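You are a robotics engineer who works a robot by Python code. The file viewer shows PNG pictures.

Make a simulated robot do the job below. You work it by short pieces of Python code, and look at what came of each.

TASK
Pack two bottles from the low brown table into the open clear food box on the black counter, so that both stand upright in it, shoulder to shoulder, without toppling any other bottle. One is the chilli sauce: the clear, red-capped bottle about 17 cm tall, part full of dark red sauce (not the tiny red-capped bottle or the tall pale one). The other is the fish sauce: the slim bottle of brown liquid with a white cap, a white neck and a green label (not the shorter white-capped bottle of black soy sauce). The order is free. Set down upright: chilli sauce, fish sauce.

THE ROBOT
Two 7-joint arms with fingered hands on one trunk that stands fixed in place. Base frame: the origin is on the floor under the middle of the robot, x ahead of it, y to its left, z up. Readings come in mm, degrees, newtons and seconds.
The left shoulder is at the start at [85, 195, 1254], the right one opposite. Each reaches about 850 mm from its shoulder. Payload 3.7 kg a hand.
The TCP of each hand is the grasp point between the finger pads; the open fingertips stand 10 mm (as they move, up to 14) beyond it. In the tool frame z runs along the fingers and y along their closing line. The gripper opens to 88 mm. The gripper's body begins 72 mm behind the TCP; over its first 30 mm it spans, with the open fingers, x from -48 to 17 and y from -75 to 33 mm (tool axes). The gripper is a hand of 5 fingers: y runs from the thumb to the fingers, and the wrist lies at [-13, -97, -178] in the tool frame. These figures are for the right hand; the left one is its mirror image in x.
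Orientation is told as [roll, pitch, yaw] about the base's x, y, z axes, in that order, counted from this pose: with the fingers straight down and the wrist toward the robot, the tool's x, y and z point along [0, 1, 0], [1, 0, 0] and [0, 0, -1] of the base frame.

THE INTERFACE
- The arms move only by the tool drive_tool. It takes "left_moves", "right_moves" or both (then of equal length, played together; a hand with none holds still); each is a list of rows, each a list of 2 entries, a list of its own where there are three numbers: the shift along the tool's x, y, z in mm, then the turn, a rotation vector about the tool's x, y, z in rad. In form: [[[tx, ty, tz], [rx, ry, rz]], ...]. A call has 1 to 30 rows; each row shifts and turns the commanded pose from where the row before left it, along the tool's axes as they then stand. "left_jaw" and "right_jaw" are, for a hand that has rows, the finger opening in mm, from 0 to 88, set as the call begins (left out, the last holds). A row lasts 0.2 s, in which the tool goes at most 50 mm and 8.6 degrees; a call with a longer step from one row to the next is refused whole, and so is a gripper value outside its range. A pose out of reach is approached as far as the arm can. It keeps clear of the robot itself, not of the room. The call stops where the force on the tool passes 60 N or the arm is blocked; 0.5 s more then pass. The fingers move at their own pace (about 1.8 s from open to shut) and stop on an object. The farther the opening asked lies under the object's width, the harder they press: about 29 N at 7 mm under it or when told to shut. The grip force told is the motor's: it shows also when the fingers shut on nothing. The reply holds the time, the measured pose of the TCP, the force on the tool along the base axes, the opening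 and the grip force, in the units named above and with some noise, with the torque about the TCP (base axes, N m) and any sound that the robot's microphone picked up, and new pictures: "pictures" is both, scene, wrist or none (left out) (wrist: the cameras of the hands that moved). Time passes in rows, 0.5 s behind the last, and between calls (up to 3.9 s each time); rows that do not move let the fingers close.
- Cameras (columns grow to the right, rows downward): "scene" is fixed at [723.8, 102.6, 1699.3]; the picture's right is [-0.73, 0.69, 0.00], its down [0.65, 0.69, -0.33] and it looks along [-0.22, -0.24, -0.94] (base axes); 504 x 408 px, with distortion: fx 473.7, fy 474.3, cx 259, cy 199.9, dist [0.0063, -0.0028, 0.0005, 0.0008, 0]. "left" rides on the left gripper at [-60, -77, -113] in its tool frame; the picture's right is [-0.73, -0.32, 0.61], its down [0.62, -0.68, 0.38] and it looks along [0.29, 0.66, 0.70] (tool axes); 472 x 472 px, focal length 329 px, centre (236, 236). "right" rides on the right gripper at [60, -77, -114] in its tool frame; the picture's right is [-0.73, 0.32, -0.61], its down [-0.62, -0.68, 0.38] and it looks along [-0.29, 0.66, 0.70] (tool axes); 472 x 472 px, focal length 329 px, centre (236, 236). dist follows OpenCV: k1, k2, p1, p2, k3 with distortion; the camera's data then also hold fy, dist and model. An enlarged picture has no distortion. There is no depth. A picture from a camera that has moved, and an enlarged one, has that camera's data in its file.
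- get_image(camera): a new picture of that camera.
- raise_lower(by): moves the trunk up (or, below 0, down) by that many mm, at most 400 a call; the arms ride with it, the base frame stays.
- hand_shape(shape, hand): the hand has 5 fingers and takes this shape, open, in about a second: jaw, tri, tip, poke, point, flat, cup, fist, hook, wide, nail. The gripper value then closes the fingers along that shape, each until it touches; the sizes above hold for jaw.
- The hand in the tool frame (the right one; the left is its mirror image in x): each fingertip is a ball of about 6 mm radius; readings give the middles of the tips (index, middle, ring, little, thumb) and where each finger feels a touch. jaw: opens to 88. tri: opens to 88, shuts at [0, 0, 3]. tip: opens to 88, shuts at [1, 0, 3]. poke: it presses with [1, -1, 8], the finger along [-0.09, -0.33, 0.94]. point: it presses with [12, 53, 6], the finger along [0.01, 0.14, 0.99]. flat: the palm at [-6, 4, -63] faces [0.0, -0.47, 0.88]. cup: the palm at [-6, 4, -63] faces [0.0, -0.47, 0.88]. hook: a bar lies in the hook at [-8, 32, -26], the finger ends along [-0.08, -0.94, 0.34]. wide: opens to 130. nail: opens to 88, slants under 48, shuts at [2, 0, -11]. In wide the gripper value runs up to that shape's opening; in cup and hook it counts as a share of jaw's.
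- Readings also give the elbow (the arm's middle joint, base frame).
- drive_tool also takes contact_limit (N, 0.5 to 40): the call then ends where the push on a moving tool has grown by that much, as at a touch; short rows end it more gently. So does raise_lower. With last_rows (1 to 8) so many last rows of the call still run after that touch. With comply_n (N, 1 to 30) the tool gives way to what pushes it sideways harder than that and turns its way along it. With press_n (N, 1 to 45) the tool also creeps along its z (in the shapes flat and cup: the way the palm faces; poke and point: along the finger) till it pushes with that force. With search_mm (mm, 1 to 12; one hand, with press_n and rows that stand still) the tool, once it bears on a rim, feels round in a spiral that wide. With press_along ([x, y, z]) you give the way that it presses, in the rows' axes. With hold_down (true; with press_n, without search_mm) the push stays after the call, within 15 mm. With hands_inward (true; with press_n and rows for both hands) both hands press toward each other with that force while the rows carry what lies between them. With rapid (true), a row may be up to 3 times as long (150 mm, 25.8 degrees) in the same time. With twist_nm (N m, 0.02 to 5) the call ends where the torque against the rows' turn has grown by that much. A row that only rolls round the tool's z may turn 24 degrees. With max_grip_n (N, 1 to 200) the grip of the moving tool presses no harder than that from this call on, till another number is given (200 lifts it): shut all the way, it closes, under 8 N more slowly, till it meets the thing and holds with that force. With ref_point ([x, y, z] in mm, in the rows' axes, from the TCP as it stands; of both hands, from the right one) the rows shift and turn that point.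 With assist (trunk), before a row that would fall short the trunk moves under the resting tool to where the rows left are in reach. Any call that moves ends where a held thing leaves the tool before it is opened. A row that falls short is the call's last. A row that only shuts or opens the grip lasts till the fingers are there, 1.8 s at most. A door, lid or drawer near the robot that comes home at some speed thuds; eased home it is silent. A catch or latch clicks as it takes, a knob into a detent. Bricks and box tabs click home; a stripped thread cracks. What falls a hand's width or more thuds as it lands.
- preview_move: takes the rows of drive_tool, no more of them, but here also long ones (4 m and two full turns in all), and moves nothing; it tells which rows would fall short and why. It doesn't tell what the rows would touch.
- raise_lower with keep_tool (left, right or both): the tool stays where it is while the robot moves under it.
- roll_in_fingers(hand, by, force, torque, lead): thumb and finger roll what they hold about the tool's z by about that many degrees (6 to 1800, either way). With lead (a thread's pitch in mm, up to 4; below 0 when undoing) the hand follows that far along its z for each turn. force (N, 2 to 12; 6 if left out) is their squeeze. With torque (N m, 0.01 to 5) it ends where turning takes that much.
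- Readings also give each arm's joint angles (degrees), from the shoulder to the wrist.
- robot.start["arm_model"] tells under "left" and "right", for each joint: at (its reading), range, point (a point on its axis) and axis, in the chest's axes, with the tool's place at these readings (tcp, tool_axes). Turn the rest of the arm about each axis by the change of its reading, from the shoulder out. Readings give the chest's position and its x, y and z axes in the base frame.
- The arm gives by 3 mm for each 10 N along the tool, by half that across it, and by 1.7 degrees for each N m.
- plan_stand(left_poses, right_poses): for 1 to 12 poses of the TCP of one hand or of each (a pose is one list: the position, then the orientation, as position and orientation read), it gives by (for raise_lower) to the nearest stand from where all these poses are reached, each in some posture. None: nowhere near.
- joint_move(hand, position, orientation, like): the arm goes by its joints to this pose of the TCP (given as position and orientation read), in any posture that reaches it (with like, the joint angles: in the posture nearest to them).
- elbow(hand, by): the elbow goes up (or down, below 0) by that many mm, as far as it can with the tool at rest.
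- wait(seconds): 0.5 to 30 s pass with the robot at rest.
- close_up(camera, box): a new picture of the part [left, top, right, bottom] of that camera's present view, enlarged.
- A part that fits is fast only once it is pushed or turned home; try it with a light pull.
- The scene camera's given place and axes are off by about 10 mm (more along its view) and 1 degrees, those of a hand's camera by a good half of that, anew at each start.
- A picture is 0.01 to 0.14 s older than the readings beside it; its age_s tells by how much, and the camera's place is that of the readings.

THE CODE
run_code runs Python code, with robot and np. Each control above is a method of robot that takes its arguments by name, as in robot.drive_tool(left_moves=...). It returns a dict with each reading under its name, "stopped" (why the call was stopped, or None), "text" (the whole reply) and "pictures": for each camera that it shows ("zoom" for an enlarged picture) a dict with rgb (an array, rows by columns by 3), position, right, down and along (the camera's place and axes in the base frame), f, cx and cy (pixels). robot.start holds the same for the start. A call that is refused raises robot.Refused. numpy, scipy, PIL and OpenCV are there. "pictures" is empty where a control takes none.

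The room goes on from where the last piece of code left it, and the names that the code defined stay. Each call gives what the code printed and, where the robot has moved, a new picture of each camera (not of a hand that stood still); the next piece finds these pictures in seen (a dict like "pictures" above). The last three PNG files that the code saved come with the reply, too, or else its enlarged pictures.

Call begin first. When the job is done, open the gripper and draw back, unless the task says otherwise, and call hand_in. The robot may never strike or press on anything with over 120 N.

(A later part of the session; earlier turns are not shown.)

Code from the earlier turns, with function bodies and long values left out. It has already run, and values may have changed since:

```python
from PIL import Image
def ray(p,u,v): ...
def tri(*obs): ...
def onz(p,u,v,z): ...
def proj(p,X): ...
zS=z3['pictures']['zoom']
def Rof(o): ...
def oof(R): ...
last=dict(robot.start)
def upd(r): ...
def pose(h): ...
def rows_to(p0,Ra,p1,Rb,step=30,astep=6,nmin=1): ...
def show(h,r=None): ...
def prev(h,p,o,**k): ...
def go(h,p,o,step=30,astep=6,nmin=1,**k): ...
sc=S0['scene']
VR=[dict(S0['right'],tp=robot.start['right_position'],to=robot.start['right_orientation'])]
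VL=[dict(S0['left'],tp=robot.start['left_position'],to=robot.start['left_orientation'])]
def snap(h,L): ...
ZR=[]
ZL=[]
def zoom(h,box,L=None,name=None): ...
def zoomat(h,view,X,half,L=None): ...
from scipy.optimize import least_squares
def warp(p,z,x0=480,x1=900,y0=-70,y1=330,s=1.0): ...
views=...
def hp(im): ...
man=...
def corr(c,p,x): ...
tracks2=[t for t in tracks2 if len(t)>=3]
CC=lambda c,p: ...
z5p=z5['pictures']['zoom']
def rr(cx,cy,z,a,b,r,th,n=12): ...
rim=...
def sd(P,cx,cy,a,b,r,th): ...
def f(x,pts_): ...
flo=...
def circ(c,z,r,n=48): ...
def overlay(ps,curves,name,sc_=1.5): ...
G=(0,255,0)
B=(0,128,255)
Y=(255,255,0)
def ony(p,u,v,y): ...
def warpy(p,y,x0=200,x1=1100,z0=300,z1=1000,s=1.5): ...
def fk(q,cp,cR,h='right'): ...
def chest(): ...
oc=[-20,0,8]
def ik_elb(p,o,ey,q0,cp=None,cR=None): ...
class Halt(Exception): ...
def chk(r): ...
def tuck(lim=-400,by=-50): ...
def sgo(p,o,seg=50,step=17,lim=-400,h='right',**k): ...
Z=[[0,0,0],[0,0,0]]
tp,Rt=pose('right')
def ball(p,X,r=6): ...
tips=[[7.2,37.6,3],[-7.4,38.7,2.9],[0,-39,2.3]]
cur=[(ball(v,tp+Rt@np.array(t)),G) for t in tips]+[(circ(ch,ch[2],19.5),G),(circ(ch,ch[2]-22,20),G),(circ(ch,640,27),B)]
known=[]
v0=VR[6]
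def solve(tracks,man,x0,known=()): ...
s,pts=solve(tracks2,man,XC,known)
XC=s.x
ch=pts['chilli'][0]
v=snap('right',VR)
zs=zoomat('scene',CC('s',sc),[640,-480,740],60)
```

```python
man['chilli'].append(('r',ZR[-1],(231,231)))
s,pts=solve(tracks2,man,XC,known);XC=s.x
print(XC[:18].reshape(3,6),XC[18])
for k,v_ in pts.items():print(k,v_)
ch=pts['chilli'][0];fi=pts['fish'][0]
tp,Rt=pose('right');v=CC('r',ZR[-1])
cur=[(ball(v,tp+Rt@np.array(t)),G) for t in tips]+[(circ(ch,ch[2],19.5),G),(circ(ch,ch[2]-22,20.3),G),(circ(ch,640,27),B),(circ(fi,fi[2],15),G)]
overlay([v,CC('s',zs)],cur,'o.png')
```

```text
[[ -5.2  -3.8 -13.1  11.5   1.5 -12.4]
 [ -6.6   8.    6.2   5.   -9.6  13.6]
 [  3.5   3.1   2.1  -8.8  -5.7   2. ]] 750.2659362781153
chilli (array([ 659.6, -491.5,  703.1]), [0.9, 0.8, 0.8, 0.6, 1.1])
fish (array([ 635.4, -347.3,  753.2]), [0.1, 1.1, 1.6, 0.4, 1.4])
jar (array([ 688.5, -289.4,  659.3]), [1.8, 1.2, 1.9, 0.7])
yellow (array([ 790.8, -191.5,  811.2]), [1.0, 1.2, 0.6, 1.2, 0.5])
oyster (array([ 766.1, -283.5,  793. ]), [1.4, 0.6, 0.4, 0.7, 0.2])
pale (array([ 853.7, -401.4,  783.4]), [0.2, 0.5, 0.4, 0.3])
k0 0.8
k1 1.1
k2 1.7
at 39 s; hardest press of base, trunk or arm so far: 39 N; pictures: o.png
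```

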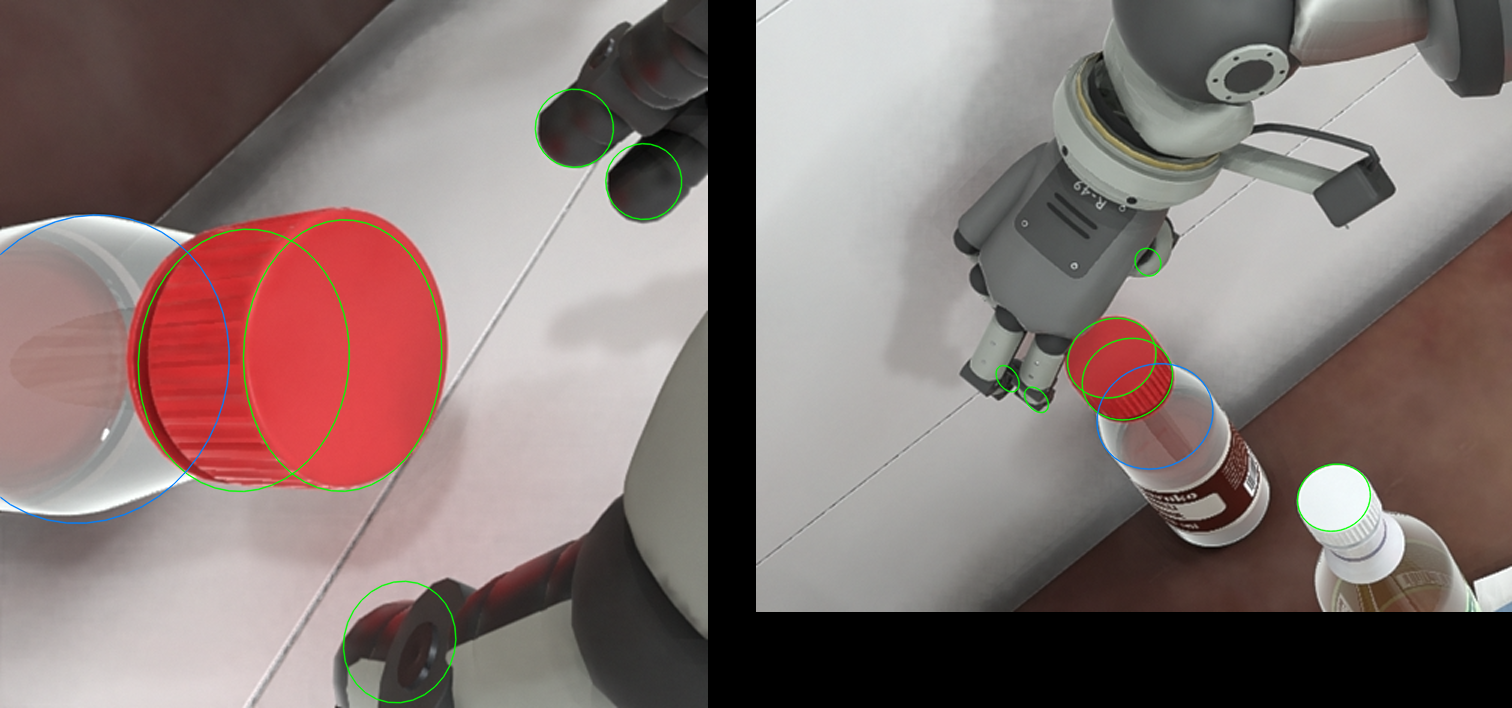

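```python
sgo([660,-490.7,694],oc,contact_limit=3,step=8)
v=snap('right',VR);zoomat('right',CC('r',v),ch,140,ZR)
zs=zoomat('scene',CC('s',sc),[640,-480,740],60)
```

```text
[659.0, -490.8, 695.0] [-19.8, -0.1, 8.0] elb [268.2, -345.8, 875.0] F [0.1, -0.4, -0.2]
t 41.2 stopped None right [659.0, -490.8, 695.0] [-19.8, -0.1, 8.0] F [0.1, -0.4, -0.2] T [0.01, 0.0, 0.01] w 64.1 g 0.1 elb [268.2, -345.8, 875.0] q [37.5, 25.9, 12.6, 71.5, 23.1, -52.2, -34.5]
at 42 s; hardest press of base, trunk or arm so far: 39 N; pictures: scene, right, 089_zoom.png, 090_zoom.png
```

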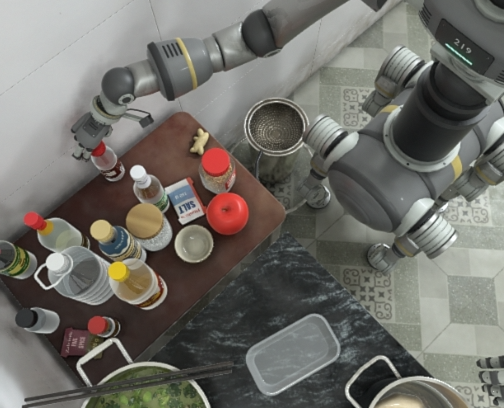

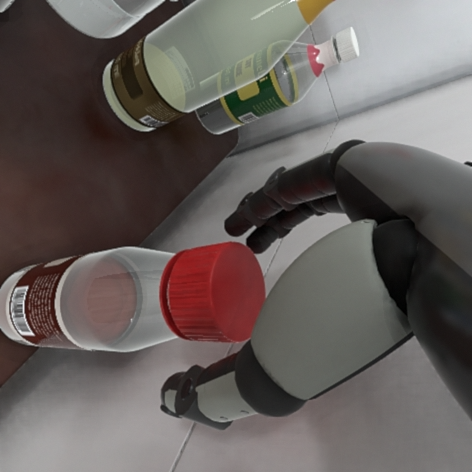

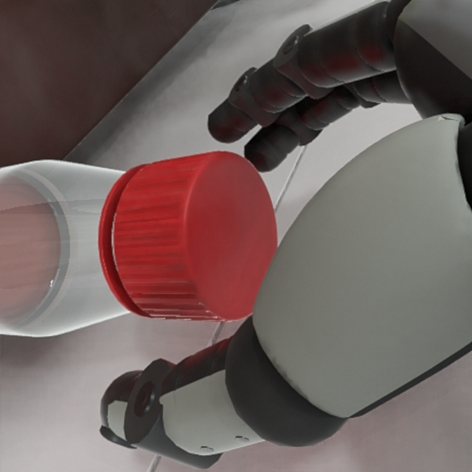

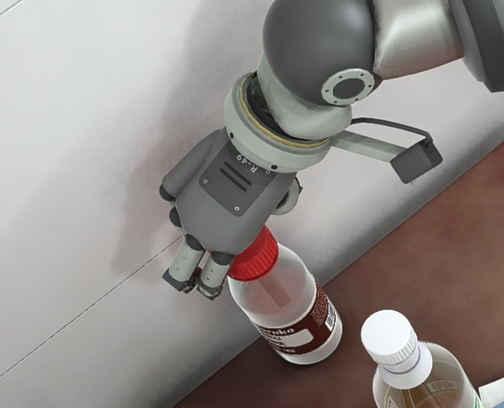

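```python
r=upd(robot.drive_tool(right_moves=[Z],right_jaw=47));chk(r);show('right');print(r['right_fingertips'])
v=snap('right',VR);zoom('right',[120,190,330,400],ZR)
tp,Rt=pose('right');v=CC('r',ZR[-1])
cur=[(ball(v,tp+Rt@np.array(last['right_fingertips'][i])),G) for i in (0,1,4)]+[(circ(ch,ch[2],19.5),G),(circ(ch,ch[2]-22,20.3),G),(circ(ch,ch[2]-11,20),Y)]
overlay([v],cur,'o.png')
```

```text
t 43.0 stopped None right [659.0, -490.9, 695.2] [-19.8, -0.1, 8.0] F [-0.4, 0.1, -0.7] T [0.0, 0.03, -0.01] w 46.2 g 0.0 elb [268.2, -345.8, 875.0] q [37.5, 25.9, 12.6, 71.5, 23.1, -52.2, -34.5]
[[7.1, 29.6, 3.4], [-7.3, 29.3, 2.4], [-21.1, -6.1, -46.3], [-29.8, -6.8, -52.1], [-0.4, -27.8, 2.0]]
at 44 s; hardest press of base, trunk or arm so far: 39 N; pictures: scene, right, o.png
```

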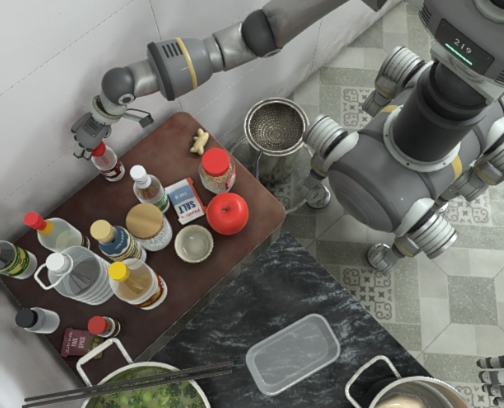

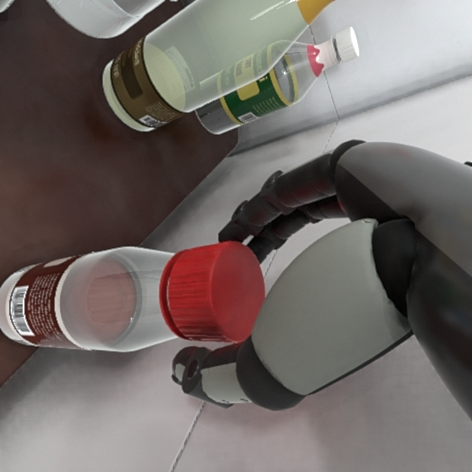

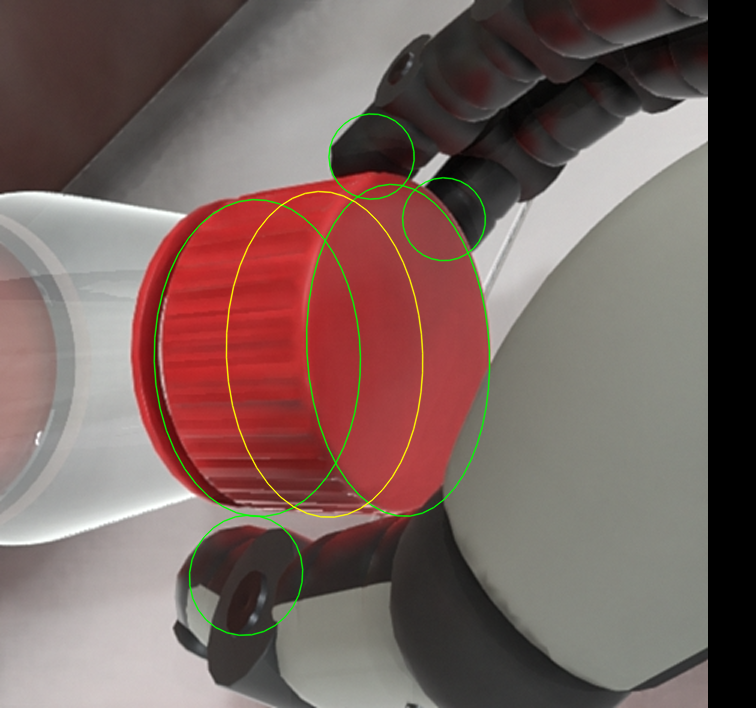

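```python
def shift(d,n=1,h='right',extra=0,**k):
    p,R=pose(h);rows=[[(R.T@np.array(d,float)/n).tolist(),[0,0,0]]]*n+[Z]*extra
    r=upd(robot.drive_tool(**{h+'_moves':rows},**k));show(h,r);return r
chk(shift([1,0,-1.5]))
r=upd(robot.drive_tool(right_moves=[Z,Z,Z],right_jaw=0,max_grip_n=20));chk(r);print(r['text'])
r=upd(robot.wait(seconds=0.8));show('right')
grasp_ch=pose('right')
```

```text
t 44.2 stopped None right [659.4, -490.0, 693.2] [-19.9, -0.1, 8.0] F [-0.6, 1.0, -1.0] T [0.0, 0.02, 0.02] w 47.2 g 0.0 elb [266.8, -344.9, 878.0] q [37.9, 25.8, 12.4, 70.5, 23.1, -51.5, -34.7]
t: 45.7
left_position: [482.5, 329.8, 1074.9]
left_orientation: [-0.7, 0.8, -40.0]
left_wrist_force: [0.1, 0.4, 0.4]
left_mean force: [-0.1, 0.06, -0.08]
left_torque: [0.0, -0.03, 0.0]
left_gripper_width: 87.4
left_grip_force: 0.1
left_shape: jaw
left_fingertips: [[-4.6, 48.4, 1.4], [8.8, 49.4, 2.5], [23.2, 50.0, 0.3], [35.7, 49.1, -16.1], [-0.1, -50.2, 0.2]]
left_joint angles: [30.8, 71.7, 24.0, 125.7, 97.6, -91.4, -4.0]
left_elbow: [202.1, 515.9, 1065.0]
right_position: [659.6, -489.8, 693.3]
right_orientation: [-19.8, -0.1, 8.0]
right_wrist_force: [0.7, 0.5, 0.3]
right_mean force: [0.19, 0.35, -0.1]
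right_torque: [-0.01, -0.02, 0.03]
right_gripper_width: 29.0
right_grip_force: 20.0
right_shape: tri
right_fingertips: [[8.6, 21.3, 2.9], [-8.5, 22.8, 3.9], [-20.2, -5.5, -49.7], [-29.4, -6.7, -55.3], [0.6, -23.3, 2.4]]
right_touch: [[6.6, 19.6, 4.4], [-6.4, 19.7, 3.1], -, -, [-0.8, -18.6, 2.2]]
right_joint angles: [37.9, 25.8, 12.4, 70.5, 23.0, -51.5, -34.7]
right_elbow: [266.8, -344.9, 878.0]
right joints allow a turn about the tool's z of: [130.0, -70.0]
trunk travel left (down, up): [-175.0, 240.0]
chest position: [141.0, -0.1, 1160.5]
chest axes: [[0.928, 0.0, -0.3725], [0.0, 1.0, 0.0], [0.3725, 0.0, 0.928]]
hardest press of base, trunk or arm so far: 39 N
stops so far: 2
t 46.5 stopped None right [659.6, -489.8, 693.3] [-19.8, -0.1, 8.0] F [0.8, -0.4, 0.7] T [-0.05, -0.02, -0.06] w 28.9 g 20.0 elb [266.8, -344.9, 878.0] q [37.9, 25.8, 12.4, 70.5, 23.1, -51.5, -34.7]
at 46 s; hardest press of base, trunk or arm so far: 39 N; pictures: scene, right
```

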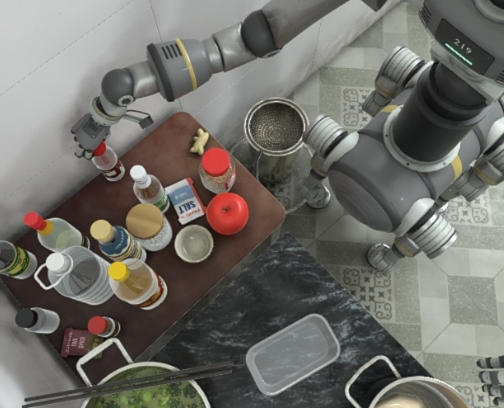

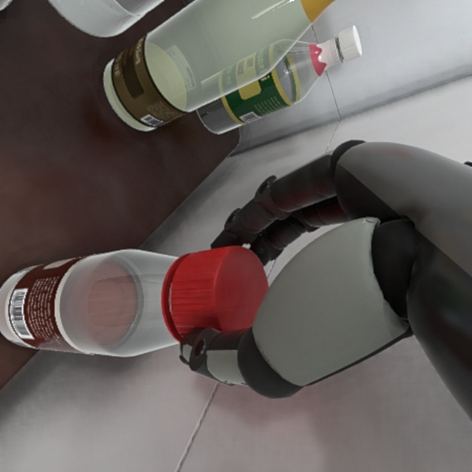

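```python
g0=snap('right',VR)
r=shift([0,3,25],n=6);chk(r)
r=upd(robot.wait(seconds=1));print(r['right_mean force'],r['right_touch'],r['right_gripper_width'])
g1=snap('right',VR)
Image.fromarray(np.hstack([g0['rgb'],g1['rgb']])).save('o.png')
```

```text
t 48.4 stopped None right [660.9, -487.9, 715.7] [-19.8, 0.0, 8.0] F [-0.4, 0.1, -1.2] T [0.0, -0.02, -0.03] w 28.9 g 19.6 elb [266.8, -351.4, 879.7] q [37.2, 26.4, 12.7, 75.6, 22.5, -56.0, -32.7]
[-0.2, -0.18, -1.95] [[6.7, 19.0, 3.8], [-6.7, 19.6, 2.6], None, None, [-0.4, -19.9, 3.1]] 28.9
at 50 s; hardest press of base, trunk or arm so far: 39 N; pictures: scene, right, o.png
```

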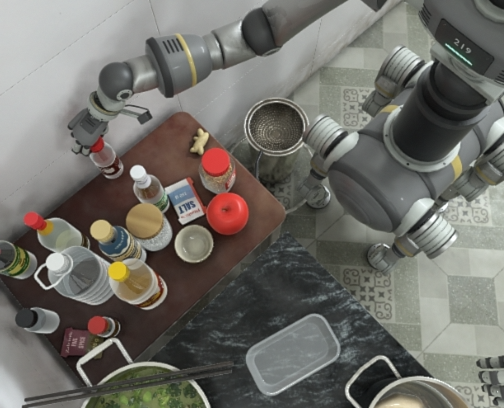

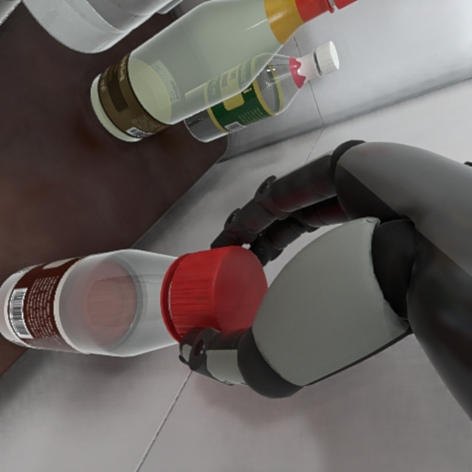

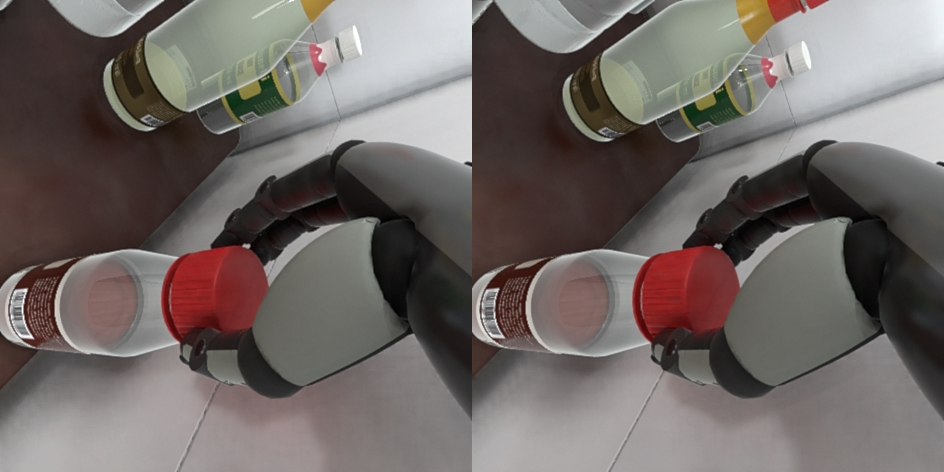

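```python
sgo([660,-455,860],oc,step=12,lim=-385)
tuck(-350,-40)
r=upd(robot.raise_lower(by=40));chk(r);show('right')
tuck(-385,-40)
r=upd(robot.raise_lower(by=40));chk(r);show('right')
```

```text
[659.4, -475.2, 765.6] [-19.8, 0.0, 8.0] elb [266.8, -349.7, 877.9] F [-0.3, 0.4, -2.3]
   [659.5, -467.8, 811.5] [-19.8, 0.0, 8.0] elb [274.6, -360.3, 883.5] F [1.3, 0.0, -1.5]
   [661.8, -454.8, 860.2] [-19.8, 0.0, 8.0] elb [290.2, -362.6, 896.4] F [-0.1, 0.0, -2.1]
t 54.2 stopped None right [661.8, -454.8, 860.2] [-19.8, 0.0, 8.0] F [-0.1, 0.0, -2.1] T [0.0, -0.03, -0.02] w 29.7 g 20.2 elb [290.2, -362.6, 896.4] q [42.4, 29.0, 12.4, 95.7, 21.0, -80.2, -25.1]
 tuck -> [301.0, -336.0, 884.7]
t 56.1 stopped None right [662.5, -453.9, 897.8] [-20.1, 0.0, 8.0] F [-0.3, -0.2, -1.7] T [-0.02, 0.0, -0.01] w 29.9 g 20.1 elb [273.8, -376.8, 958.0] q [40.7, 32.9, 4.1, 87.9, 22.8, -75.5, -20.7]
t 57.2 stopped None right [662.7, -453.3, 939.3] [-20.2, 0.0, 8.0] F [0.2, -0.6, -0.9] T [0.03, -0.03, -0.01] w 29.3 g 20.7 elb [264.9, -386.5, 1021.9] q [40.9, 36.3, -5.1, 80.0, 25.7, -70.7, -16.9]
at 57 s; hardest press of base, trunk or arm so far: 39 N; pictures: scene, right, left
```

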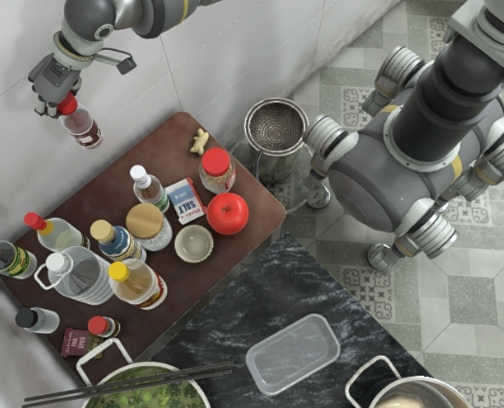

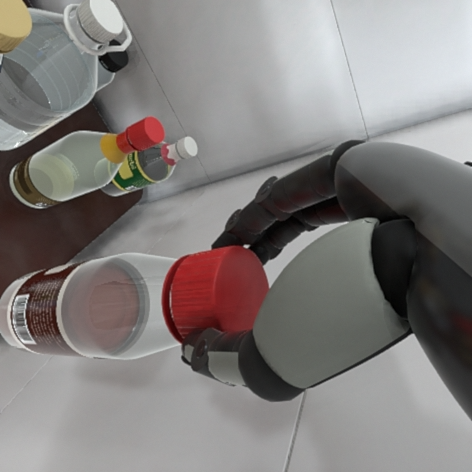

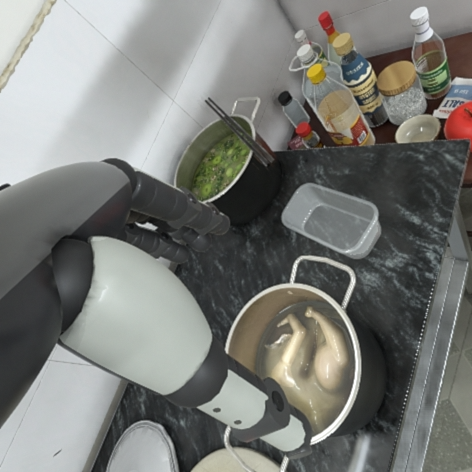

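```python
tuck(-350,-40)
sgo([645,-410,990],oc,step=12,lim=-385)
sgo([630,-60,1000],[-20,0,20],seg=70,step=14,lim=-395)
prev('right',[631,146,1000],[-20,0,30])
g2=snap('right',VR)
Image.fromarray(np.hstack([g0['rgb'][200:400,0:300],g2['rgb'][200:400,0:300]])).resize((1500,500)).save('o.png')
```

```text
tuck -> [281.5, -341.9, 999.7]
   [653.4, -431.9, 965.7] [-19.8, 0.2, 7.9] elb [283.4, -337.4, 998.6] F [-0.5, 0.4, -2.8]
   [644.3, -412.0, 988.8] [-20.1, -0.1, 7.9] elb [282.3, -331.5, 997.8] F [0.0, 0.1, -2.2]
t 61.6 stopped None right [644.3, -412.0, 988.8] [-20.1, -0.1, 7.9] F [0.0, 0.1, -2.2] T [0.0, 0.01, 0.0] w 29.3 g 20.0 elb [282.3, -331.5, 997.8] q [41.2, 23.9, 7.1, 92.5, 13.7, -86.2, -23.6]
   [641.6, -353.0, 991.1] [-20.2, -0.2, 10.0] elb [284.3, -309.8, 984.0] F [-0.8, -0.5, -2.2]
   [640.0, -293.8, 992.5] [-20.3, -0.1, 11.8] elb [287.2, -280.0, 975.7] F [0.3, 0.6, -2.8]
   [637.4, -235.3, 995.0] [-20.0, 0.2, 14.3] elb [294.6, -263.7, 979.6] F [0.6, 0.2, -1.6]
   [632.7, -176.9, 995.6] [-19.8, -0.3, 15.7] elb [299.8, -251.1, 979.1] F [-0.5, -0.1, -0.9]
   [633.4, -118.7, 997.8] [-20.3, 0.1, 18.2] elb [319.9, -247.0, 991.3] F [0.2, -1.0, -1.0]
   [630.1, -59.3, 998.9] [-19.9, 0.0, 20.1] elb [342.7, -245.7, 1014.6] F [0.0, 0.5, -2.5]
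t 70.0 stopped None right [630.1, -59.3, 998.9] [-19.9, 0.0, 20.1] F [0.0, 0.5, -2.5] T [-0.02, 0.04, 0.02] w 29.4 g 19.6 elb [342.7, -245.7, 1014.6] q [52.9, 11.6, -39.3, 100.5, 8.6, -97.0, 12.4]
every row is in reach
right fingertips at the last pose, as now bent (base frame): [[648.0, 161.0, 997.0], [656.0, 149.0, 1002.0], [629.0, 142.0, 1061.0], [632.0, 134.0, 1068.0], [613.0, 132.0, 1000.0]]
at 71 s; hardest press of base, trunk or arm so far: 39 N; pictures: scene, right, o.png
```

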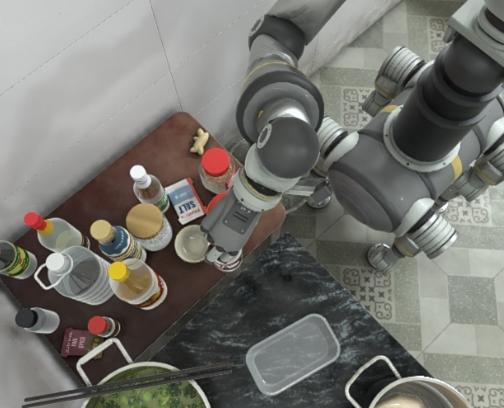

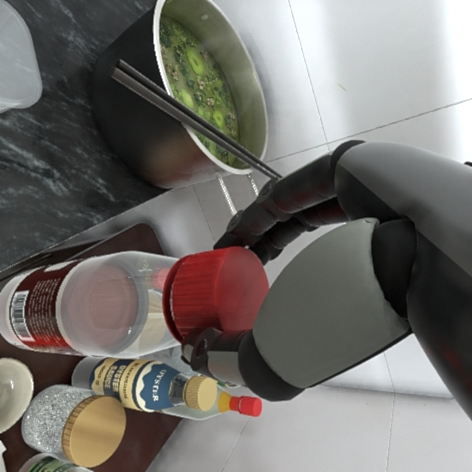

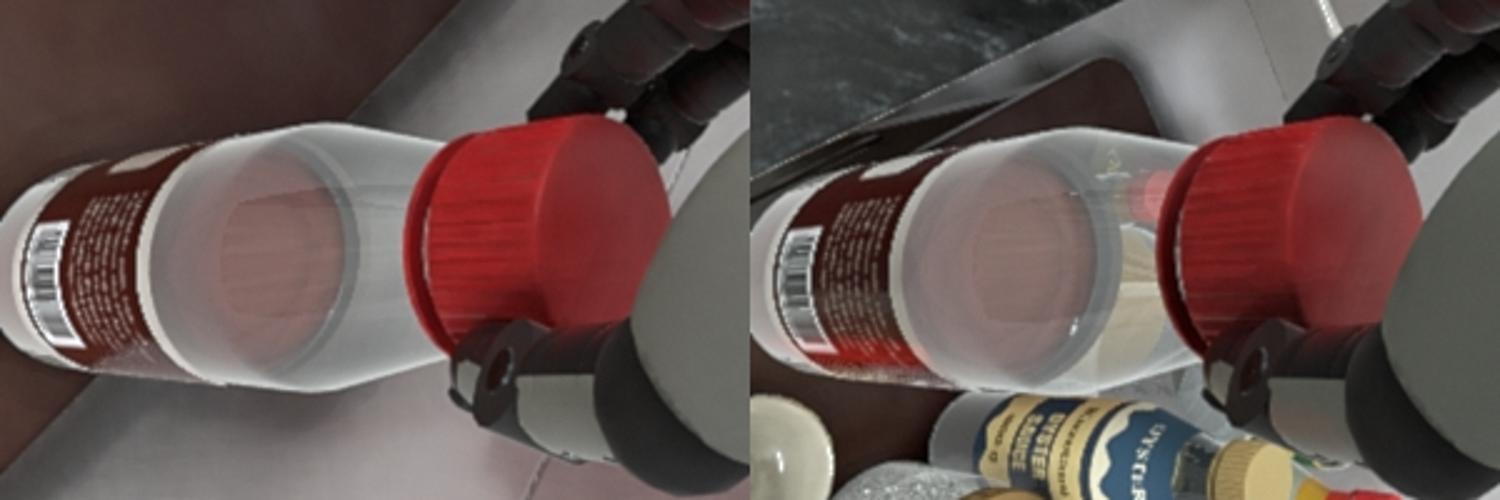

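```python
bv=[CC('s',z5p),CC('r',ZR[2]),CC('r',ZR[3]),CC('l',ZL[0]),CC('l',views[10][1])]
sr=least_squares(f,[660,130,810,85,50,20,-15],args=(rim,),loss='soft_l1');print('rim',sr.x,np.abs(sr.fun).max())
sf=least_squares(f,[660,130,760,70,35,15,-15],args=(flo,),loss='soft_l1');print('floor',sf.x,np.abs(sf.fun).max())
bc=(sr.x[:2]+sf.x[:2])/2;th=np.radians((sr.x[6]+sf.x[6])/2);bu=np.array([np.cos(th),np.sin(th)]);bn=np.array([-bu[1],bu[0]])
tc=bc-32*bu;print(bc,tc)
ob=[-20,0,30]
sgo([tc[0]-1,tc[1]+1,995],ob,seg=70,step=14)
v=snap('right',VR);vl=snap('left',VL)
zl=zoomat('left',CC('l',vl),[tc[0],tc[1],860],100,ZL)
zs=zoomat('scene',CC('s',sc),[bc[0],bc[1],830],70)
```

```text
rim [661.5 138.  808.4  80.9  45.7  25.1 -16. ] 3.883598899300843
floor [662.5 137.6 751.9  67.3  32.   17.3 -17.5] 3.3809755118620863
[662.  137.8] [631.4 147. ]
   [630.9, 8.7, 998.3] [-20.1, 0.1, 23.0] elb [360.4, -215.0, 1041.8] F [0.4, -0.2, -3.0]
   [629.0, 80.4, 997.0] [-19.8, 0.1, 27.0] elb [371.6, -163.9, 1048.6] F [-0.6, 0.1, -2.6]
   [630.4, 147.8, 996.7] [-19.9, -0.4, 29.8] elb [401.5, -139.6, 1114.5] F [-0.1, 0.4, -1.6]
t 75.3 stopped None right [630.4, 147.8, 996.7] [-19.9, -0.4, 29.8] F [-0.1, 0.4, -1.6] T [0.0, 0.0, -0.04] w 29.4 g 19.6 elb [401.5, -139.6, 1114.5] q [75.4, -4.8, -70.6, 74.2, 23.5, -84.3, 33.0]
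at 77 s; hardest press of base, trunk or arm so far: 39 N; pictures: scene, right, 135_zoom.png, 136_zoom.png
```

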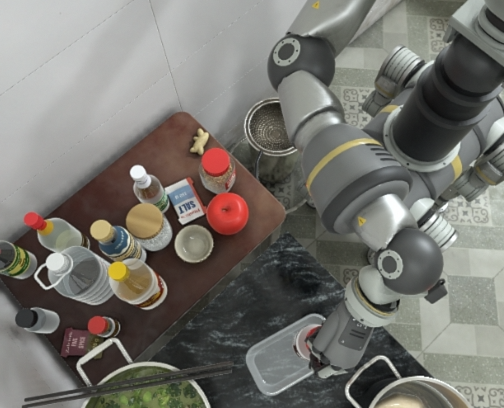

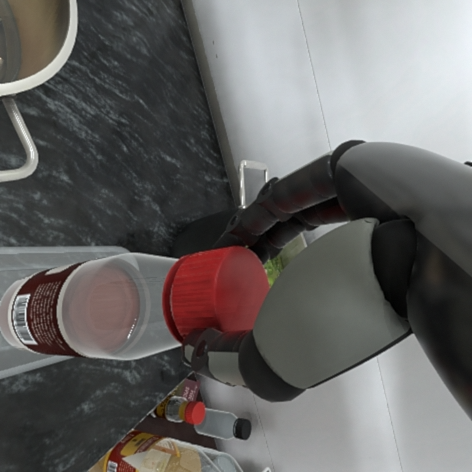

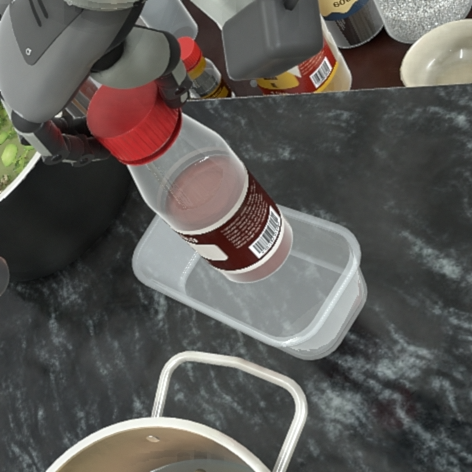

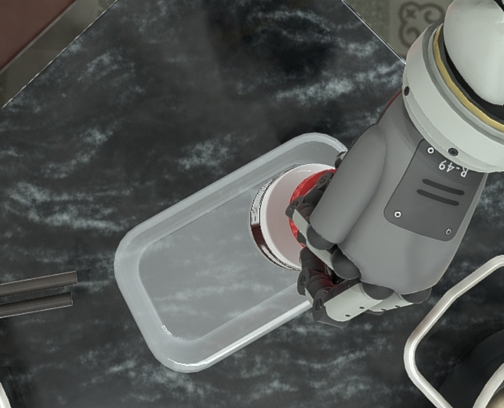

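```python
def held_circles(g,c,items):
    tp,Rt=pose('right');out=[]
    for z,r_,col in items:
        Cc=circ(c,z,r_);out.append((tp+(Rt@g[1].T@(Cc-g[0]).T).T,col))
    return out
cur=held_circles(grasp_ch,ch,[(703,19.5,G),(681,20.3,G),(632,27,B),(540,26.5,Y)])
print([c.mean(0) for c,_ in cur])
cur+=[(rr(*sr.x),(255,0,0)),(rr(*sf.x),(255,0,255)),(circ(tc,752,27),G)]
overlay([CC('l',zl),CC('s',zs),CC('r',v)],cur,'o.png')
```

```text
[array([ 632.2,  145.1, 1005.1]), array([632.3, 145.1, 983.1]), array([632.7, 145.2, 934.1]), array([633.2, 145.3, 842.1])]
at 77 s; hardest press of base, trunk or arm so far: 39 N; pictures: o.png
```

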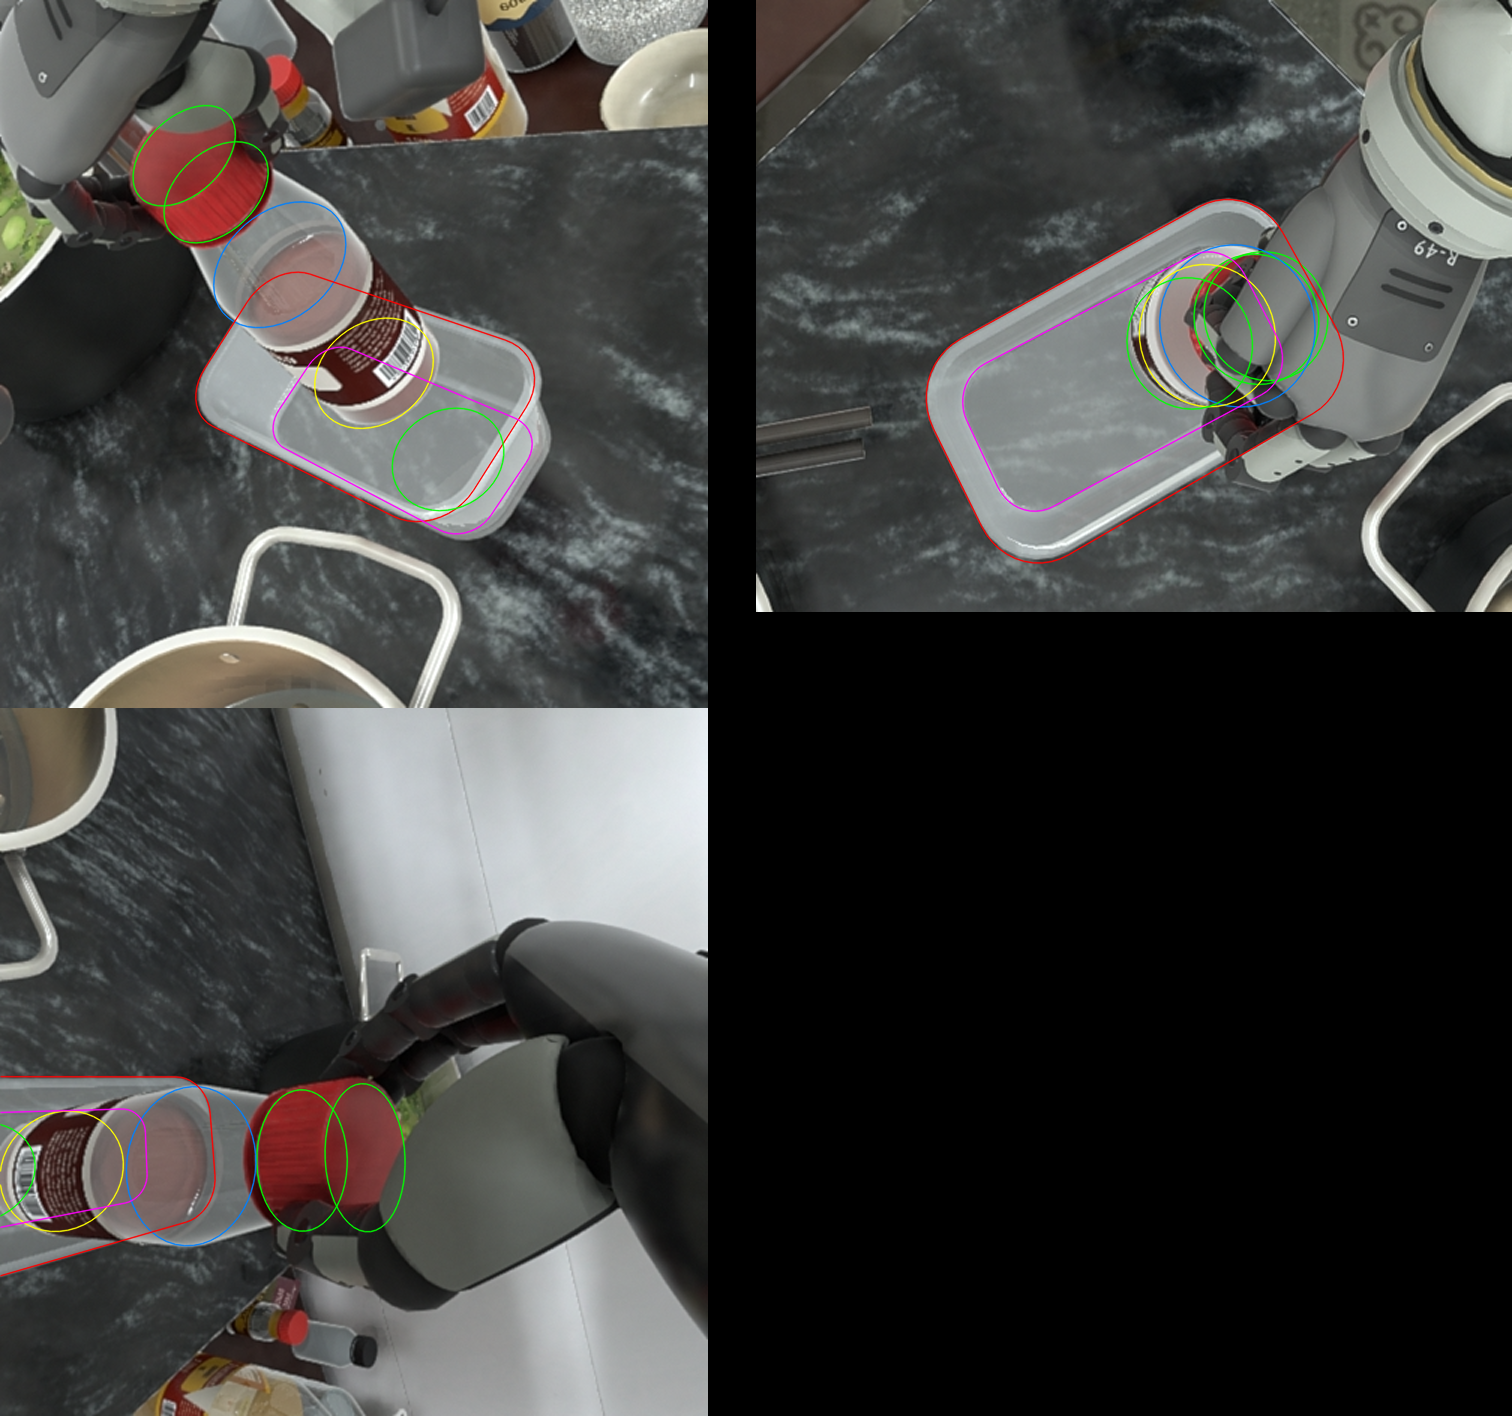

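```python
sgo([628.7,150.5,925],ob,seg=40,step=10,contact_limit=2.5)
v=snap('right',VR);vl=snap('left',VL)
zl=zoomat('left',CC('l',vl),[tc[0],tc[1],830],85,ZL)
zs=zoomat('scene',CC('s',sc),[bc[0],bc[1],830],70)
cur=held_circles(grasp_ch,ch,[(703,19.5,G),(632,27,B),(540,26.5,Y)])
print([c.mean(0) for c,_ in cur])
cur+=[(rr(*sr.x),(255,0,0)),(rr(*sf.x),(255,0,255))]
overlay([CC('l',zl),CC('s',zs),CC('r',v)],cur,'o.png')
```

```text
[629.7, 148.5, 961.3] [-19.9, -0.1, 30.1] elb [404.7, -143.8, 1121.8] F [0.0, 0.5, -2.4]
   [628.8, 151.1, 924.3] [-19.9, -0.1, 30.1] elb [405.0, -141.4, 1116.2] F [-0.6, 0.4, -1.9]
t 80.3 stopped None right [628.8, 151.1, 924.3] [-19.9, -0.1, 30.1] F [-0.6, 0.4, -1.9] T [0.0, 0.03, 0.03] w 29.2 g 20.2 elb [405.0, -141.4, 1116.2] q [77.0, -4.3, -84.7, 69.3, 27.9, -74.1, 42.3]
[array([629.5, 149.2, 934.7]), array([629.8, 149.2, 863.7]), array([630. , 149.1, 771.7])]
at 81 s; hardest press of base, trunk or arm so far: 39 N; pictures: scene, right, o.png
```

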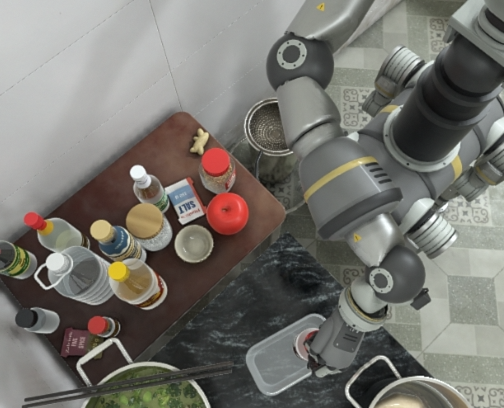

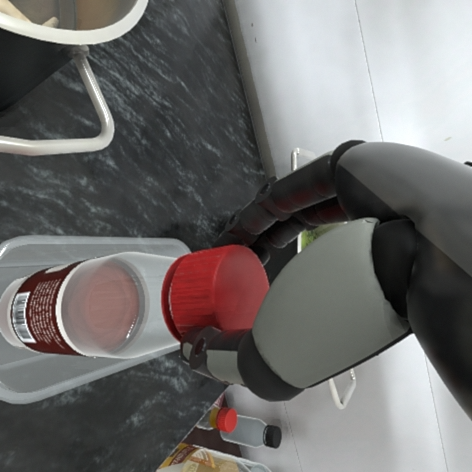

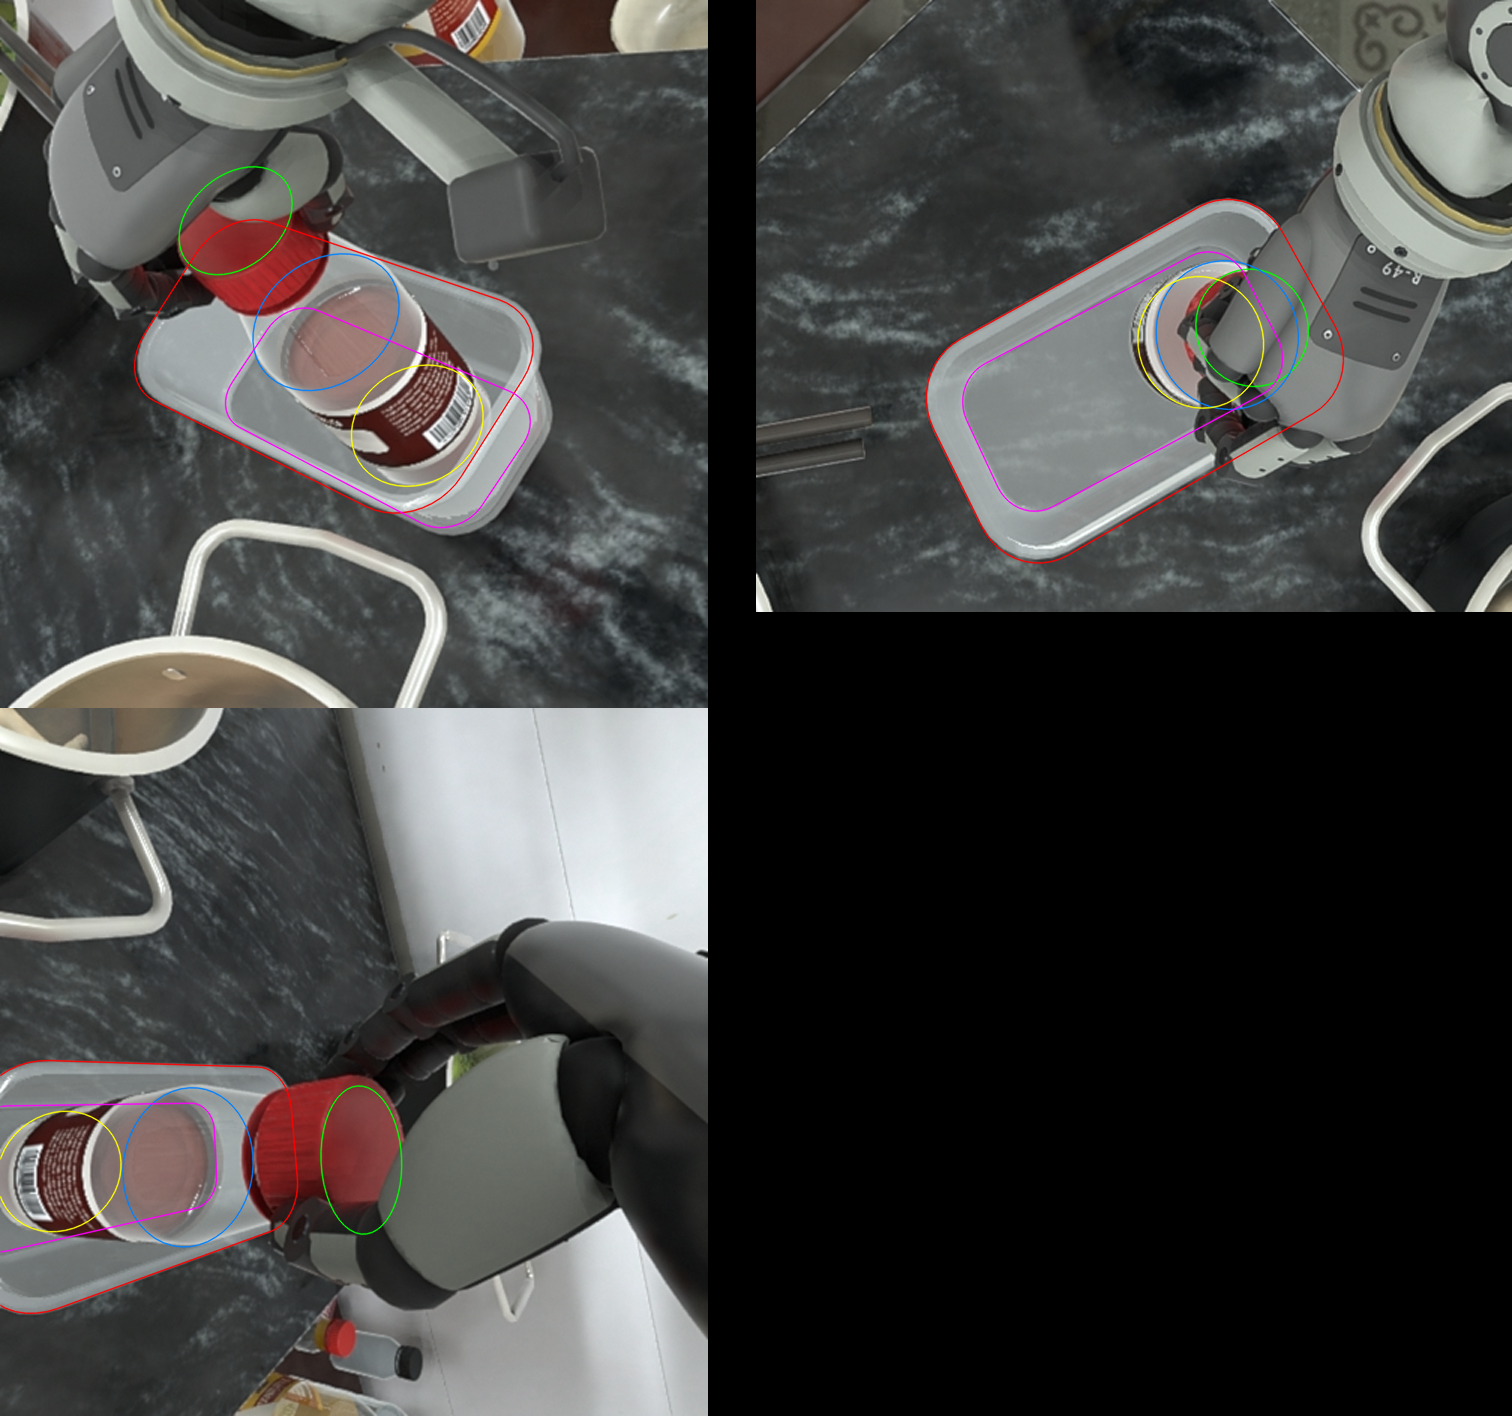

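```python
r=shift([0,0,-26],n=20,contact_limit=2.5)
r=upd(robot.wait(seconds=1));print(r['right_mean force'],r['right_touch'],r['right_position'])
```

```text
t 83.8 stopped stopped in row 9 (right hand): the force on the tool changed by as much as was asked; the commanded pose now lies on the row's line, as far along as the tool got right [628.9, 150.2, 916.0] [-19.9, -0.2, 30.1] F [0.4, -0.3, -2.9] T [0.0, -0.04, 0.0] w 29.2 g 20.1 elb [402.3, -139.4, 1111.8] q [76.2, -4.4, -85.0, 68.4, 27.2, -73.1, 42.3]
[0.01, 0.28, -1.98] [[5.8, 19.2, 4.5], [-7.4, 19.9, 3.0], None, None, [0.1, -19.0, 2.0]] [629.2, 150.1, 916.0]
at 85 s; hardest press of base, trunk or arm so far: 39 N; pictures: scene, right
```

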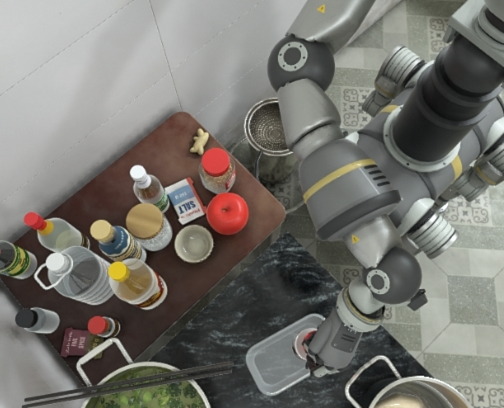

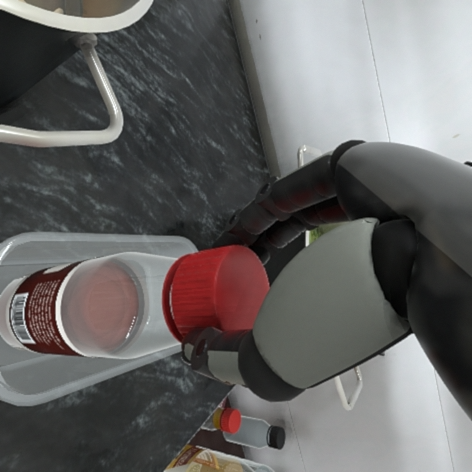

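```python
def settle(maxn=14,thr=-0.3,dz=1.0):
    for i in range(maxn):
        p,R=pose('right');rows=[[(R.T@np.array([0,0,-dz])).tolist(),[0,0,0]]]+[Z]*5
        r=upd(robot.drive_tool(right_moves=rows));chk(r)
        print(r['right_position'],r['right_mean force'])
        if r['right_mean force'][2]>thr or np.hypot(*r['right_mean force'][:2])>2: break
settle()
```

```text
[629.1, 150.2, 915.5] [0.03, -0.06, 0.87]
at 86 s; hardest press of base, trunk or arm so far: 39 N; pictures: scene
```

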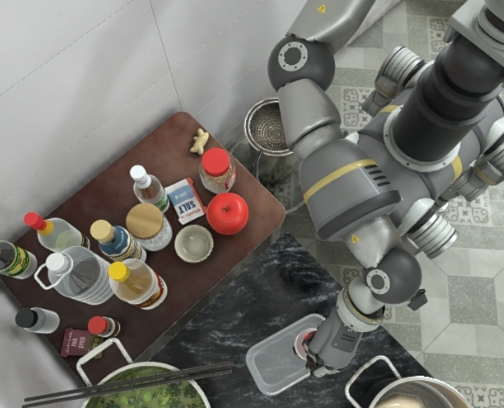

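```python
r=upd(robot.drive_tool(right_moves=[Z]*4,right_jaw=0,max_grip_n=5));chk(r);print(r['right_mean force'],r['right_gripper_width'],r['right_grip_force'])
r=upd(robot.drive_tool(right_moves=[Z]*4,right_jaw=46));chk(r);print(r['right_mean force'],r['right_gripper_width'],r.get('right_touch'))
r=upd(robot.drive_tool(right_moves=[Z]*3,right_jaw=64));chk(r);print(r['right_mean force'],r['right_gripper_width'],r.get('right_touch'))
```

```text
[0.02, -0.57, 1.62] 34.0 5.5
[-0.05, -0.31, 0.06] 45.7 None
[0.0, 0.04, 0.06] 64.2 None
at 91 s; hardest press of base, trunk or arm so far: 39 N; pictures: scene, right
```

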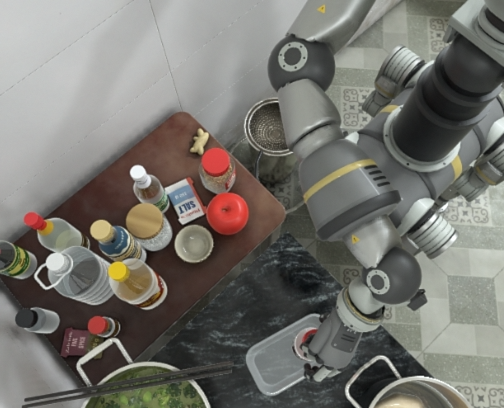

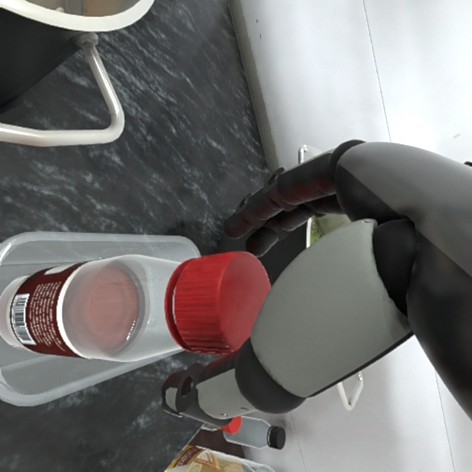

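```python
sgo([629,150,985],ob,seg=80,step=12)
sgo([600,20,1010],[-5,0,15],seg=80,step=20)
v=snap('right',VR);vl=snap('left',VL)
zl=zoomat('left',CC('l',vl),[tc[0]+15,tc[1],830],85,ZL)
zs=zoomat('scene',CC('s',sc),[bc[0],bc[1],830],70)
```

```text
[627.6, 151.0, 985.4] [-20.1, 0.0, 30.0] elb [415.8, -147.4, 1159.8] F [0.5, 0.4, 0.1]
t 92.3 stopped None right [627.6, 151.0, 985.4] [-20.1, 0.0, 30.0] F [0.5, 0.4, 0.1] T [0.0, 0.05, 0.0] w 64.2 g 0.1 elb [415.8, -147.4, 1159.8] q [85.3, -3.1, -86.2, 73.7, 36.0, -77.7, 43.8]
   [611.1, 84.4, 997.8] [-12.5, -0.2, 22.3] elb [417.9, -218.4, 1151.2] F [0.5, 0.1, -0.2]
   [601.2, 20.4, 1010.2] [-4.8, -0.2, 15.1] elb [403.8, -291.3, 1142.4] F [-0.7, -0.3, 0.4]
t 94.7 stopped None right [601.2, 20.4, 1010.2] [-4.8, -0.2, 15.1] F [-0.7, -0.3, 0.4] T [0.0, 0.0, 0.0] w 64.2 g 0.1 elb [403.8, -291.3, 1142.4] q [80.8, 21.5, -76.2, 100.4, 40.3, -84.1, 57.7]
at 96 s; hardest press of base, trunk or arm so far: 39 N; pictures: scene, right, 163_zoom.png, 164_zoom.png
```

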